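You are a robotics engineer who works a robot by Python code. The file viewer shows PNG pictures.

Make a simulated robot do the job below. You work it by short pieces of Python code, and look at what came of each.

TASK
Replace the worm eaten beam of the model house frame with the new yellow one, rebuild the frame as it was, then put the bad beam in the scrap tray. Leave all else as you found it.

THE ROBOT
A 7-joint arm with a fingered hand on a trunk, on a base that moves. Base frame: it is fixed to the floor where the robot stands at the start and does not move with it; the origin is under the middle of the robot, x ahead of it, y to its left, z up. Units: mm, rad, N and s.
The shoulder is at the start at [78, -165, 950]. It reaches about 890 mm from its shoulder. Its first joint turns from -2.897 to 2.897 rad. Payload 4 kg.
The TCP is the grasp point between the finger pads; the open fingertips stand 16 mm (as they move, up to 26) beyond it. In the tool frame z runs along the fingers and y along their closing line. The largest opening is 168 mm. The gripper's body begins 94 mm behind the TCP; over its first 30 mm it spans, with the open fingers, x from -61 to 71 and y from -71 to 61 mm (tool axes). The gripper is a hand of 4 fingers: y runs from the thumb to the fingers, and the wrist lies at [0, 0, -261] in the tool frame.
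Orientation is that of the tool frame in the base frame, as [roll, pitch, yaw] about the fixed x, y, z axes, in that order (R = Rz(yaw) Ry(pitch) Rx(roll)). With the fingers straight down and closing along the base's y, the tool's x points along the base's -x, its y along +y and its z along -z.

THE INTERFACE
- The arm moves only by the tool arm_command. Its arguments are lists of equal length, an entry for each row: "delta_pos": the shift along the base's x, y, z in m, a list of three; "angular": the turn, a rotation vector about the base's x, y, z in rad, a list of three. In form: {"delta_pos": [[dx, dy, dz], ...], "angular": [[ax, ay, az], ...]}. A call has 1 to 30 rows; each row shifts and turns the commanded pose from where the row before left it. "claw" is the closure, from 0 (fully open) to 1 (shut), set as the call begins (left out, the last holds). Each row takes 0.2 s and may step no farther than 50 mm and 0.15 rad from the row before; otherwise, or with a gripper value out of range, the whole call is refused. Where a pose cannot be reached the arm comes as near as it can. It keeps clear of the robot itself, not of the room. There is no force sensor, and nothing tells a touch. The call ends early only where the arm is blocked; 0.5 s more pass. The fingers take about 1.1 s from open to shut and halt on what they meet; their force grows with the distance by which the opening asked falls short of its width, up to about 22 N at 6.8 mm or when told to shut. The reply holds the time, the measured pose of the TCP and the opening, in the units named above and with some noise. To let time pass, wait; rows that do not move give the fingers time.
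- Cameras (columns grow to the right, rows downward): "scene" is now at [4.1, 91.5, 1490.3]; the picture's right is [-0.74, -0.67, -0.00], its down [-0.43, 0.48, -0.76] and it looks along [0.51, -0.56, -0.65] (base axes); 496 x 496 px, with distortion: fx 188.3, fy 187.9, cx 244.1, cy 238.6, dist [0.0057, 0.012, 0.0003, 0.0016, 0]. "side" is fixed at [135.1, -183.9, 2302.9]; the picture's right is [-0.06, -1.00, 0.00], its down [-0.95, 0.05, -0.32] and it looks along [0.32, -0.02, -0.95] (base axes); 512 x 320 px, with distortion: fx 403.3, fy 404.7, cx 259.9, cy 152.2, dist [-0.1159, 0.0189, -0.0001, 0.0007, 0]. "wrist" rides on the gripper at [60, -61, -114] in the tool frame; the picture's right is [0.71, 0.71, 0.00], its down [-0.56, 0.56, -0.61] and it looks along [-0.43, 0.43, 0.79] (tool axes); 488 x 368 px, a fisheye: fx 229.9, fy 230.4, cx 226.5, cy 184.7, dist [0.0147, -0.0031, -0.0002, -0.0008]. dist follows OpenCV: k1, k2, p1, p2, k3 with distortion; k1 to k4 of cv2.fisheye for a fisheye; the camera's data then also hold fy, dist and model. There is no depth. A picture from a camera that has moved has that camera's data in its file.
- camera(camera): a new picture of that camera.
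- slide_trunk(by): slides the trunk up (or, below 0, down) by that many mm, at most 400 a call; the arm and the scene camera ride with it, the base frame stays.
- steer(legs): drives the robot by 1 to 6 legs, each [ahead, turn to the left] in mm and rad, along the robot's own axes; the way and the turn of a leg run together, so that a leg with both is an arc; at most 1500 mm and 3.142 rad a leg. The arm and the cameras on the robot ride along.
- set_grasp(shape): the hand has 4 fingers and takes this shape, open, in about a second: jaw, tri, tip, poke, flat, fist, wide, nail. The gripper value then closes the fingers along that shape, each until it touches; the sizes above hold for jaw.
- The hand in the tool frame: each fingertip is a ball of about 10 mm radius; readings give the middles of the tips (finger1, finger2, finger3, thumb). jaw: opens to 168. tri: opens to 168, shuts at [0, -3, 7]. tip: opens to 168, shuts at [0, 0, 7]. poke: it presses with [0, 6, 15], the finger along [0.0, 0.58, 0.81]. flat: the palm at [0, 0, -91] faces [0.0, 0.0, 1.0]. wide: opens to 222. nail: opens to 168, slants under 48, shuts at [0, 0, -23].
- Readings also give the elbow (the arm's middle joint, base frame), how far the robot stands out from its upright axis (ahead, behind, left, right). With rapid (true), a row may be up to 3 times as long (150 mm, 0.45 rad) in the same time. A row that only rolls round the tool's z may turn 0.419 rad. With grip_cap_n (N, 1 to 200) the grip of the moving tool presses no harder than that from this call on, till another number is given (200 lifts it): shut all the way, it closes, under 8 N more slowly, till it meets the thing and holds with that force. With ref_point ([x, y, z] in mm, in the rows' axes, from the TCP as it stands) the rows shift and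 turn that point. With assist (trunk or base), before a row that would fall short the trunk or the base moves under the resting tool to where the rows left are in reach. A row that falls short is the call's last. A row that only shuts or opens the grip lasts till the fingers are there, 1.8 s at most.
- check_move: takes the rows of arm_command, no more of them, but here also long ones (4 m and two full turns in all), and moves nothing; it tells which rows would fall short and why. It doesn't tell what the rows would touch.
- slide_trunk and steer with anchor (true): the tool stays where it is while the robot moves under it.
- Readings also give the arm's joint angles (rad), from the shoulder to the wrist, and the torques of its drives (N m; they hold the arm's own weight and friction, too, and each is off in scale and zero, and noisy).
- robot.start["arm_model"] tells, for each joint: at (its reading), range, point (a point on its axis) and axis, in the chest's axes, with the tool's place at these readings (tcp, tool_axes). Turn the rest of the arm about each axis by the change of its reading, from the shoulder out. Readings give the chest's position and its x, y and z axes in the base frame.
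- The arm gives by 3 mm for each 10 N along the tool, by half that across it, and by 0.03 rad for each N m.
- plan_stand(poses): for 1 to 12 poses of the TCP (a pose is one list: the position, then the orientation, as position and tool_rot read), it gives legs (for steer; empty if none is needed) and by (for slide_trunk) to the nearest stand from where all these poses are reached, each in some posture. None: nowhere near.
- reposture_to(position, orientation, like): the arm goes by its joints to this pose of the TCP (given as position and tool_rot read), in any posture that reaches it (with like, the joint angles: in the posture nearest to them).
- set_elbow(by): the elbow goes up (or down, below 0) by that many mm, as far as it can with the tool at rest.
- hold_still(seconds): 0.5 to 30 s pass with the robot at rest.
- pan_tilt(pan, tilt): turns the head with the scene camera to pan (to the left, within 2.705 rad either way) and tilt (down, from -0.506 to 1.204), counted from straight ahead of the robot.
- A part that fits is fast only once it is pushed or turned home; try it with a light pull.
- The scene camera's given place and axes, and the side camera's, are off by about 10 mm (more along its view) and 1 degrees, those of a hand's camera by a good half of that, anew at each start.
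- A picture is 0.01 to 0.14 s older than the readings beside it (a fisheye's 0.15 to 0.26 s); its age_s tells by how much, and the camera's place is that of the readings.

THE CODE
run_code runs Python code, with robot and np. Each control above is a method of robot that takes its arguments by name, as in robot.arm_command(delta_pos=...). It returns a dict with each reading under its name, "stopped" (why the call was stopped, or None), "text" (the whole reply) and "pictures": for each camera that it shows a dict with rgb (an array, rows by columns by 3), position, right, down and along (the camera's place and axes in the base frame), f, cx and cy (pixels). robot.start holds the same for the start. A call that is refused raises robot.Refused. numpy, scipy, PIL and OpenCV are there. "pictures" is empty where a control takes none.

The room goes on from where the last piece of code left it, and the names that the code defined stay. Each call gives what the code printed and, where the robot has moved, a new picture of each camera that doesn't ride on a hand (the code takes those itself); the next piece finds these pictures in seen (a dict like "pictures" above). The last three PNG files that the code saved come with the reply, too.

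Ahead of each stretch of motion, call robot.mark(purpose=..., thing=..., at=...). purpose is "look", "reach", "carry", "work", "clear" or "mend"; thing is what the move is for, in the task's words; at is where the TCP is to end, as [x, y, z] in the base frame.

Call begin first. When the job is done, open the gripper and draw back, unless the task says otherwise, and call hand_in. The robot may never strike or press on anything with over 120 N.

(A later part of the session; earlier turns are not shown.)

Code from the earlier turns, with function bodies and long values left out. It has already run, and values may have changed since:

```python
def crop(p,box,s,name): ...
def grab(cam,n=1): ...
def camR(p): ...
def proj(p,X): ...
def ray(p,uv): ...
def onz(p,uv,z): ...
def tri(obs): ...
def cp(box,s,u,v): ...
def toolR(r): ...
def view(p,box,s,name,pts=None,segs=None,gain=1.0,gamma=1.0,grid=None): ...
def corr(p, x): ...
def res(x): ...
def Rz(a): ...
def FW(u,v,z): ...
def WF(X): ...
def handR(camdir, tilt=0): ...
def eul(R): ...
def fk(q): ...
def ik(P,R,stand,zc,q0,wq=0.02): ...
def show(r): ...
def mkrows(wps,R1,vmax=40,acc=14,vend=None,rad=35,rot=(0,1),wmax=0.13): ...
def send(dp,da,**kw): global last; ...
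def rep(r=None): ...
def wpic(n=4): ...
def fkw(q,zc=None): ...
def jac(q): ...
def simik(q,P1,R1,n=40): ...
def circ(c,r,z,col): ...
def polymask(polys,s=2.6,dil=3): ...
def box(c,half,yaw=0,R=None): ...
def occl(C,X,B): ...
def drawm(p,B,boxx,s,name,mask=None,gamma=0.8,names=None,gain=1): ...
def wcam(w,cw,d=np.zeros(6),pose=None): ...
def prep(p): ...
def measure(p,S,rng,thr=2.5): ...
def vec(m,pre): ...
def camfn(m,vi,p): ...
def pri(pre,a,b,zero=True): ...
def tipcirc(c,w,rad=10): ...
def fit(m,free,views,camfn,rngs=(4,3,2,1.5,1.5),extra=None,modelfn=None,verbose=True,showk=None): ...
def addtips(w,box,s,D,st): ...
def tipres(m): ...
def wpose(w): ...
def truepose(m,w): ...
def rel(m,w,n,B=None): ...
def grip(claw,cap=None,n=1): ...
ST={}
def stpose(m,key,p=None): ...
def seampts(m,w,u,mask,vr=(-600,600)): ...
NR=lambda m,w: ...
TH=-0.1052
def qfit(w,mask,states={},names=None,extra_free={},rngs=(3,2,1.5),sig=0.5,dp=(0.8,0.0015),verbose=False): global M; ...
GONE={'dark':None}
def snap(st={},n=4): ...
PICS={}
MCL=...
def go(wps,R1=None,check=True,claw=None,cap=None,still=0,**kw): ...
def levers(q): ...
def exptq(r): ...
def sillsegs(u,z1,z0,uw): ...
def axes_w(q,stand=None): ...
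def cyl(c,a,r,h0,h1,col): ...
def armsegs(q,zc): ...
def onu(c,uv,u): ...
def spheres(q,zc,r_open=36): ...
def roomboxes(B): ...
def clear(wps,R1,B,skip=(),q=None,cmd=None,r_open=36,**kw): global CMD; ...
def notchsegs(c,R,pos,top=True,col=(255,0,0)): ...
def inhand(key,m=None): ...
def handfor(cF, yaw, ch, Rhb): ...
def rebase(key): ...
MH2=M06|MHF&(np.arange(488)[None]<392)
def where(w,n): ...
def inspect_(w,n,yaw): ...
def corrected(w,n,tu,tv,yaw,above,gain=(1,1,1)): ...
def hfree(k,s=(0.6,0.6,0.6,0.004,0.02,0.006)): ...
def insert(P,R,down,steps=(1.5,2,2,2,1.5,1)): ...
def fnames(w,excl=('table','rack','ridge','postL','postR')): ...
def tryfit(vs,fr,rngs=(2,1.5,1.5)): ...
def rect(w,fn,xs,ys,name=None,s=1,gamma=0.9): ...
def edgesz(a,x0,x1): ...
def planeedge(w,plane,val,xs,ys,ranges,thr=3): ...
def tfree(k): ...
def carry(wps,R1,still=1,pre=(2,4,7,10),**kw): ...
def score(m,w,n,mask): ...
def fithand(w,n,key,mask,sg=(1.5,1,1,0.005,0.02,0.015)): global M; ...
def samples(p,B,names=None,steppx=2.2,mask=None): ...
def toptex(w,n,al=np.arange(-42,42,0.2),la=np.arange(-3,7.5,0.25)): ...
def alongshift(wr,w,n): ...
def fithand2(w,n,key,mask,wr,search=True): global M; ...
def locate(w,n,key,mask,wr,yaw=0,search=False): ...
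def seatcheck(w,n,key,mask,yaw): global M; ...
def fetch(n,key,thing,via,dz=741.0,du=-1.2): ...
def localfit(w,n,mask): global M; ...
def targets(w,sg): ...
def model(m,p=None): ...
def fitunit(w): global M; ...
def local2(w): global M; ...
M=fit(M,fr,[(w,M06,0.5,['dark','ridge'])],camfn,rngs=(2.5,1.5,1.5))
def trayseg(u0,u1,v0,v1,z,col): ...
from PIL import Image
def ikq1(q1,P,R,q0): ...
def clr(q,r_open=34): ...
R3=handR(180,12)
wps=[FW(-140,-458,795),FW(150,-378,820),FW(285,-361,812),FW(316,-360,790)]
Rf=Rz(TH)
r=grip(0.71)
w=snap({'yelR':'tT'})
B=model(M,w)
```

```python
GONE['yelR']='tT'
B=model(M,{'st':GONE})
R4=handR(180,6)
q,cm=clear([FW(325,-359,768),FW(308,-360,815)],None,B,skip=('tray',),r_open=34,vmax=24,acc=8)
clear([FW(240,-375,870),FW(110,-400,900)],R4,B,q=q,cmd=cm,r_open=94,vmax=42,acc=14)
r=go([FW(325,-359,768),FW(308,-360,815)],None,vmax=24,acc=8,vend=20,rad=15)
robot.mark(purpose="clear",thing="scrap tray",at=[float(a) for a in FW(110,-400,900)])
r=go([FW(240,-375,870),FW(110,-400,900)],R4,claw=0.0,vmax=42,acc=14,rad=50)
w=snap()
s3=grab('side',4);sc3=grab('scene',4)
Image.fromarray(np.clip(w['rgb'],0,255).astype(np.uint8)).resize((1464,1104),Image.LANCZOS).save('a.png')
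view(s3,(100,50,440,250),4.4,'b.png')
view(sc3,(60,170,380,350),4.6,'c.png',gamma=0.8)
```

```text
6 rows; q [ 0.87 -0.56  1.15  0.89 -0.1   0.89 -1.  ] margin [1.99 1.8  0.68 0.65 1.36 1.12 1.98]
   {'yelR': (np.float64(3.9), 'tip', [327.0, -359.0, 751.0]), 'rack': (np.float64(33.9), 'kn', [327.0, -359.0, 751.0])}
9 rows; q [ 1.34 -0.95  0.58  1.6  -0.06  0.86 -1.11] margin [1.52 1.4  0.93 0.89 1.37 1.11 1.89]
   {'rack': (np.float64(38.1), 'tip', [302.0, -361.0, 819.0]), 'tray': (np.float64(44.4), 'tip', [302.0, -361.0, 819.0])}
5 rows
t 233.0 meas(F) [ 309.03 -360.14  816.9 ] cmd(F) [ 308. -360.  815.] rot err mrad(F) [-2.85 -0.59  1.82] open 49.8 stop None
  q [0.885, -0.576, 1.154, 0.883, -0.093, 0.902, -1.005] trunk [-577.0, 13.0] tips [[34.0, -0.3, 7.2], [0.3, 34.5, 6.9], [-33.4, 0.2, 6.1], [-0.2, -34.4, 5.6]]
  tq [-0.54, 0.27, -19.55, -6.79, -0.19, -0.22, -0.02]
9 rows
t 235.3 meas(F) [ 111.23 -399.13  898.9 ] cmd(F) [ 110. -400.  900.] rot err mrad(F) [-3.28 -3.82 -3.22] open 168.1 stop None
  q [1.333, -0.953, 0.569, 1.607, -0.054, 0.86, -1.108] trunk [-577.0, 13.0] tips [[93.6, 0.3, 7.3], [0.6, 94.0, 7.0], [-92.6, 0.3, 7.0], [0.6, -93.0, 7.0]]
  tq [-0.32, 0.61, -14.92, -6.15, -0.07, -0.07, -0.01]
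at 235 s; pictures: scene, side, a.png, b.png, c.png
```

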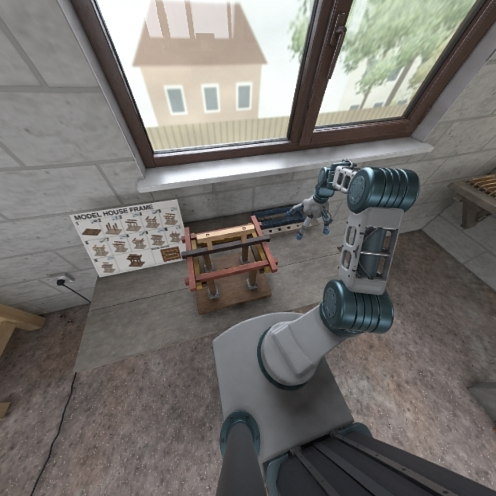

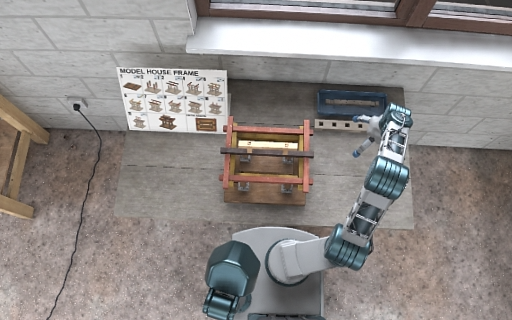

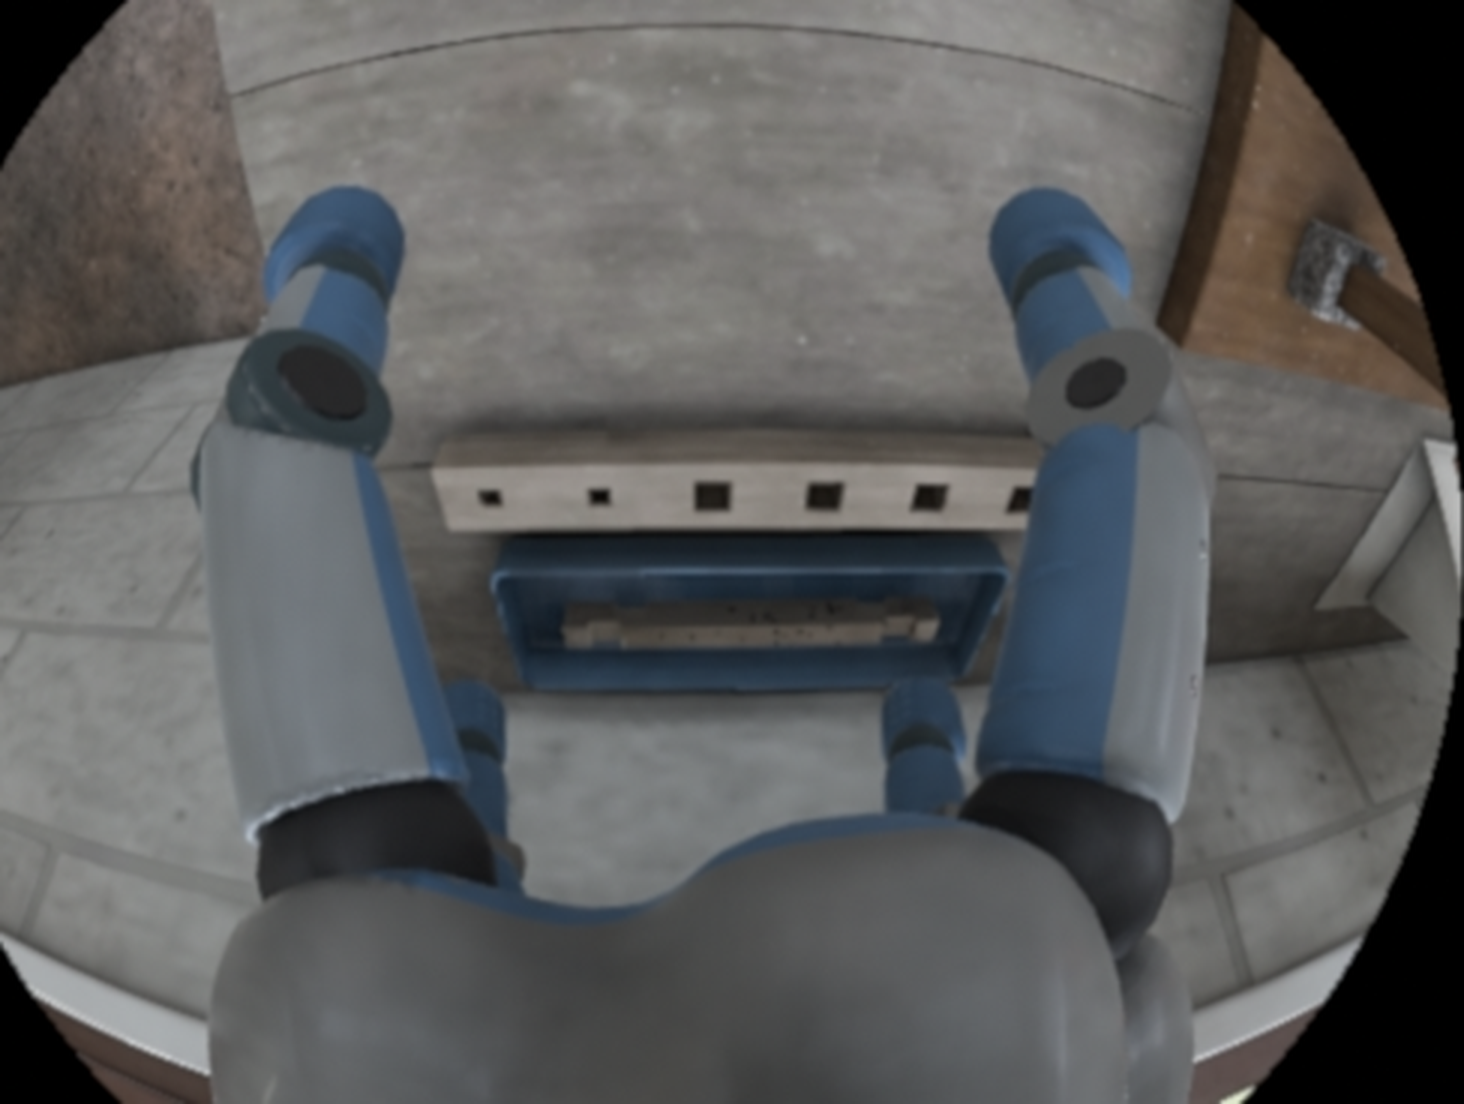

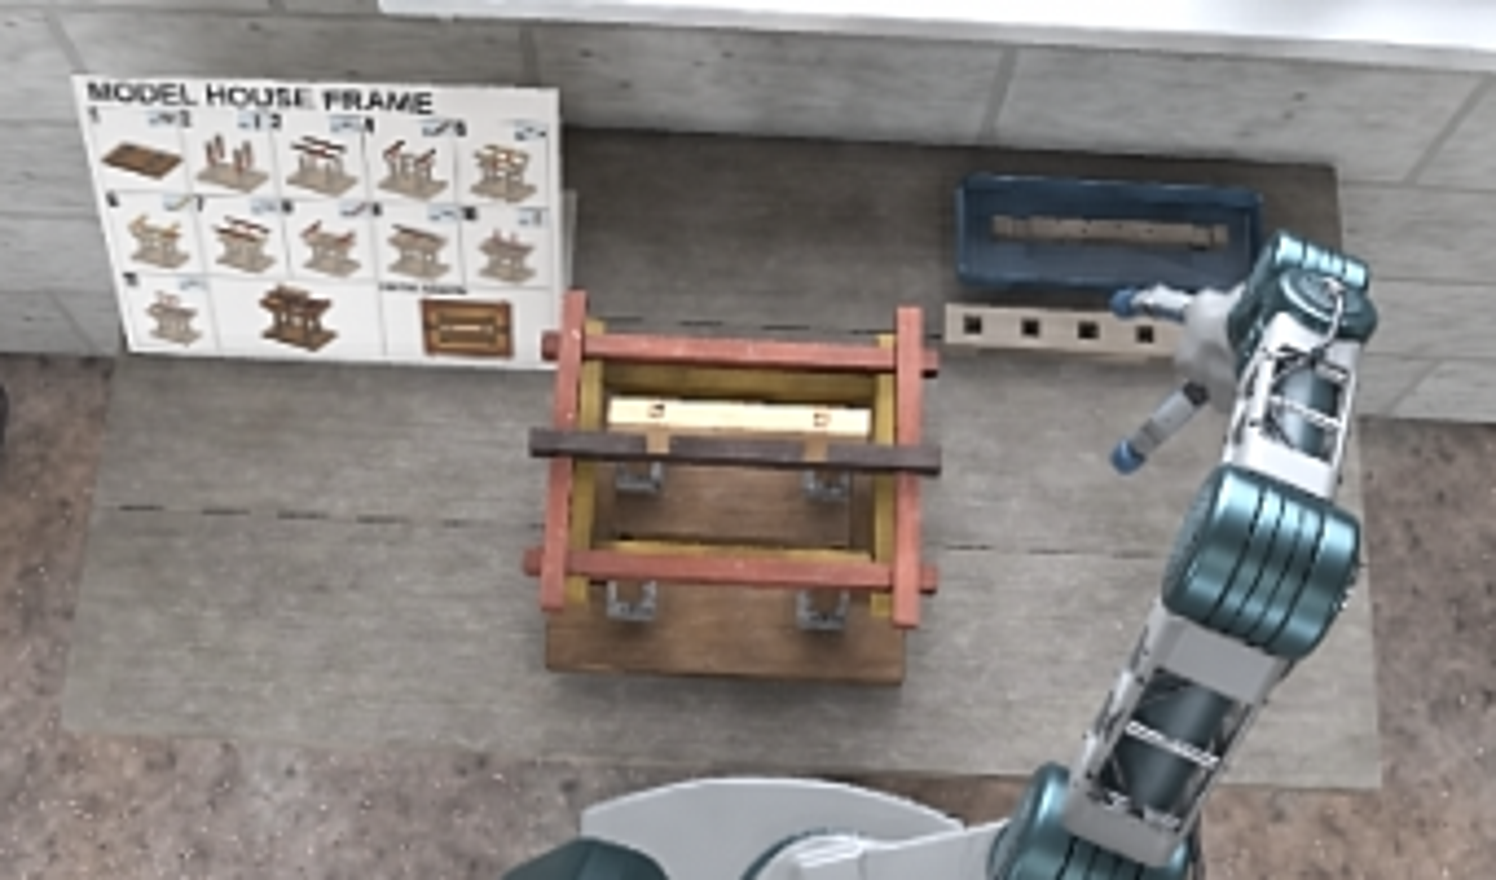

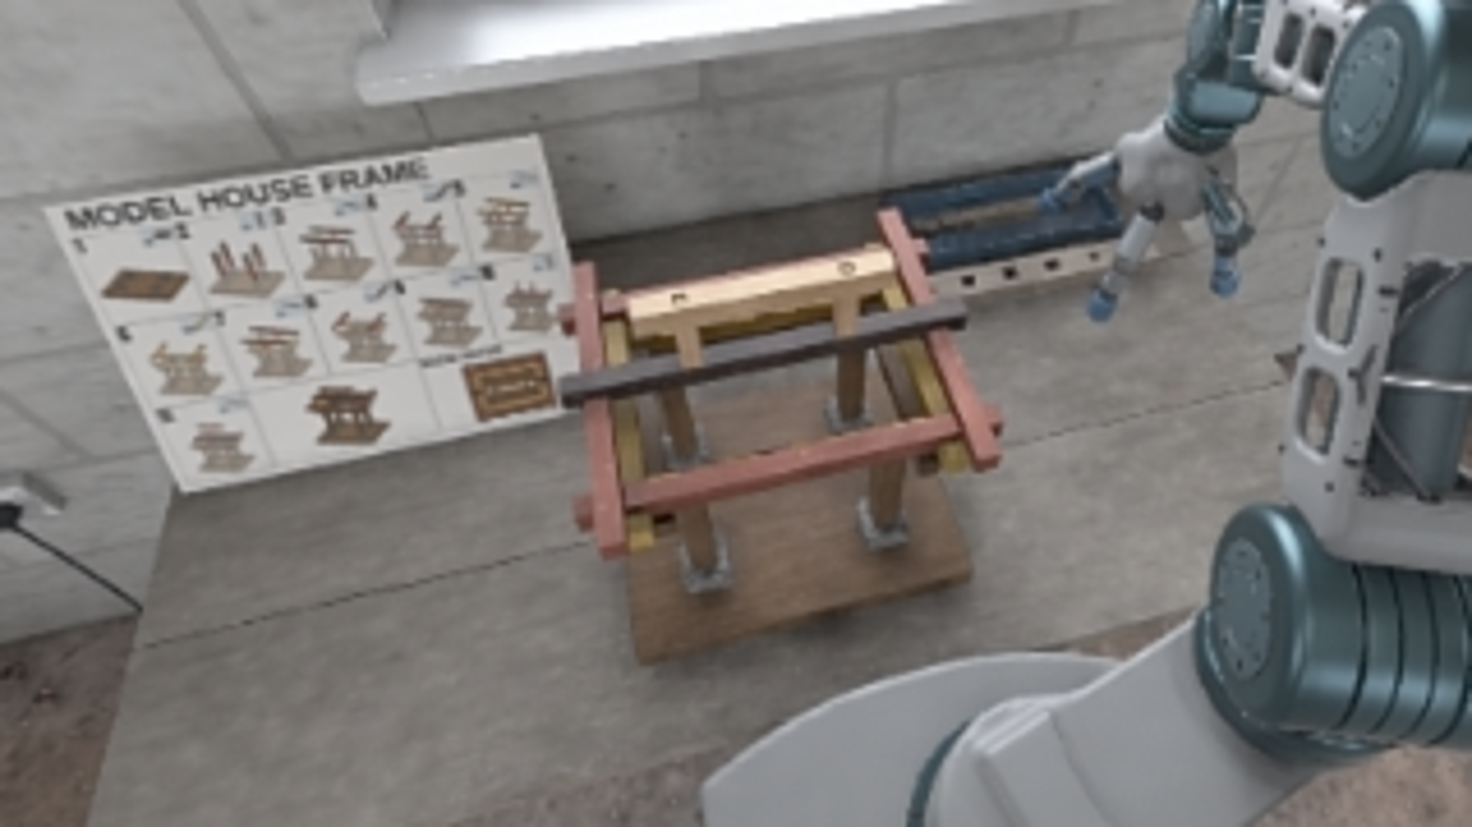

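```python
p0=robot.start['pictures']['side']
cands={k:v for k,v in PICS.items() if v['rgb'].shape[:2]==(320,512)}
print(list(cands))
a0=np.asarray(p0['rgb'],float);a1=np.asarray(s3['rgb'],float)
box=(200,75,420,235);sc_=3.4
def crop(a,s=sc_): return Image.fromarray(np.clip(a,0,255).astype(np.uint8)).crop(box).resize((int((box[2]-box[0])*s),int((box[3]-box[1])*s)),Image.BICUBIC)
g=(a1[80:230,120:310].mean((0,1))/a0[80:230,120:310].mean((0,1)))
d=np.abs(a1-a0*g)*3
im=Image.new('RGB',(1500,1090));im.paste(crop(a0),(0,0));im.paste(crop(a1),(750,0));im.paste(crop(d),(0,545))
im.paste(Image.fromarray(np.clip(d,0,255).astype(np.uint8)).resize((750,469)),(750,545));im.save('a.png')
import cv2
def shift(b):
    A=cv2.cvtColor((a0*g).astype(np.float32)[b[1]:b[3],b[0]:b[2]],cv2.COLOR_RGB2GRAY);Bq=cv2.cvtColor(a1.astype(np.float32)[b[1]:b[3],b[0]:b[2]],cv2.COLOR_RGB2GRAY)
    Wm=np.eye(2,3,dtype=np.float32);cc,Wm=cv2.findTransformECC(A,Bq,Wm,cv2.MOTION_TRANSLATION,(3,100,1e-5),None,1);return round(cc,3),Wm[:,2].round(2)
for n,b in dict(sheet=(118,68,220,130),frameL=(216,112,250,205),frameR=(290,115,318,205),roof=(232,138,305,160),trayL=(312,85,324,117),rack=(312,118,350,132)).items():
    try: print(n,shift(b))
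    except Exception as e: print(n,'n/a')
```

```text
[]
sheet (0.993, array([0.02, 0.01], dtype=float32))
frameL (0.97, array([-0.26,  0.08], dtype=float32))
frameR (0.959, array([-0.26,  0.07], dtype=float32))
roof (0.982, array([-0.29,  0.18], dtype=float32))
trayL (0.977, array([-0.02,  0.12], dtype=float32))
rack (0.994, array([-0.04, -0.05], dtype=float32))
at 235 s; pictures: a.png
```

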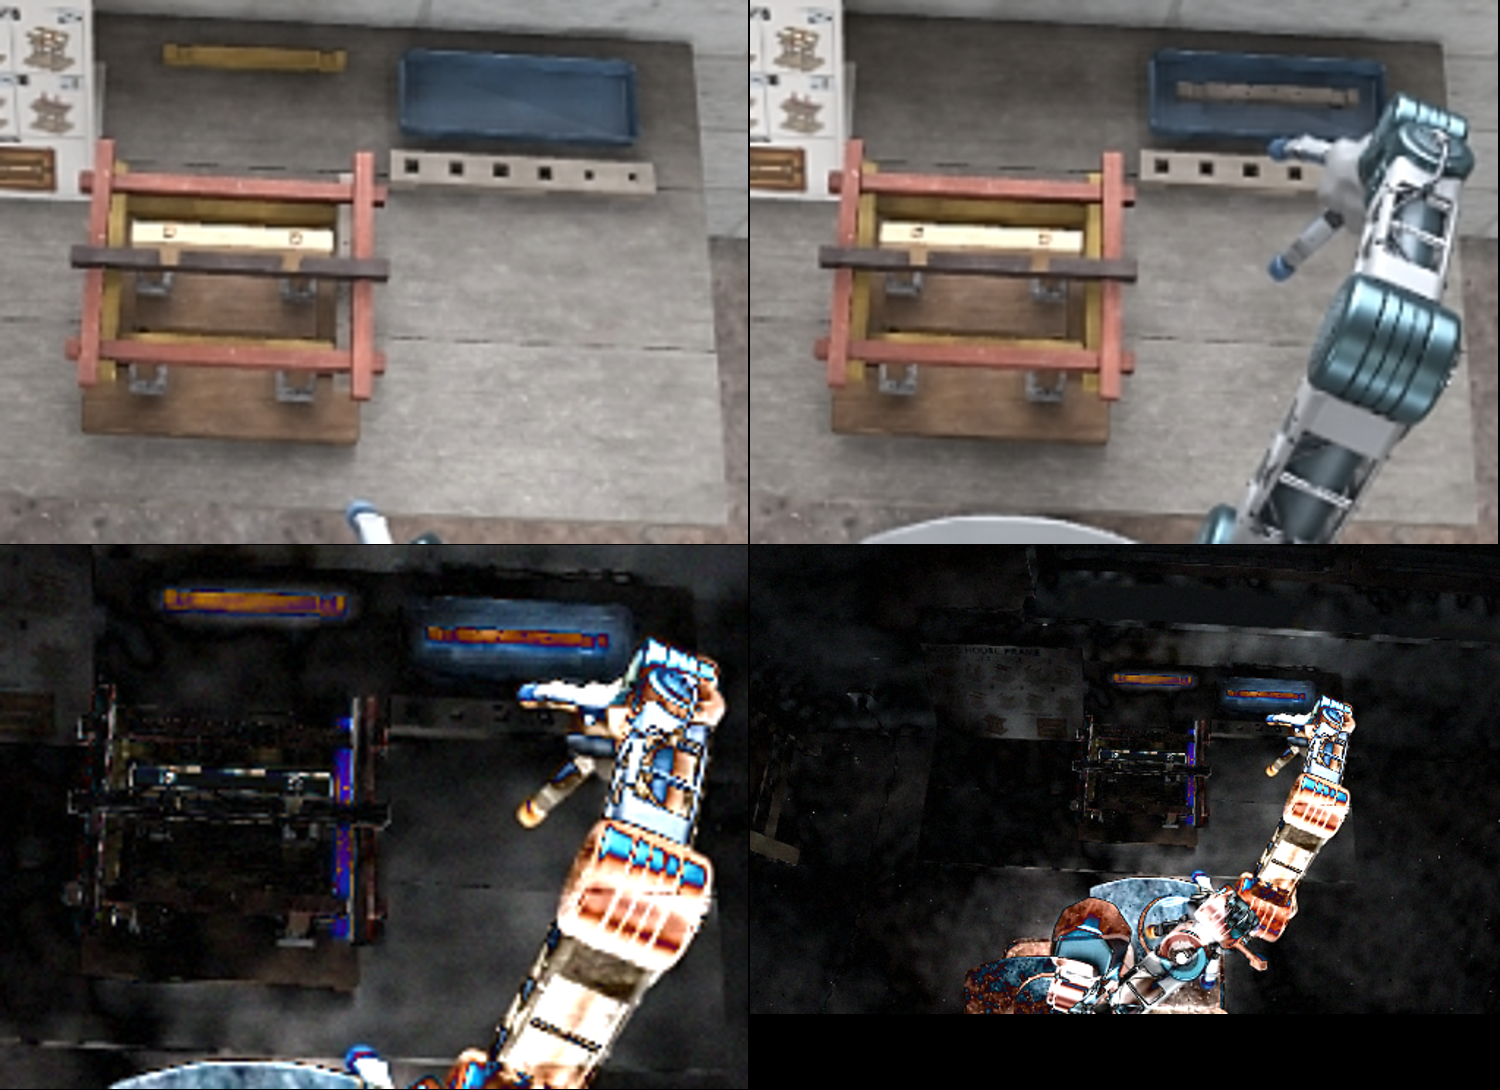

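Request:
hand_in()

```text
Handed in.
```

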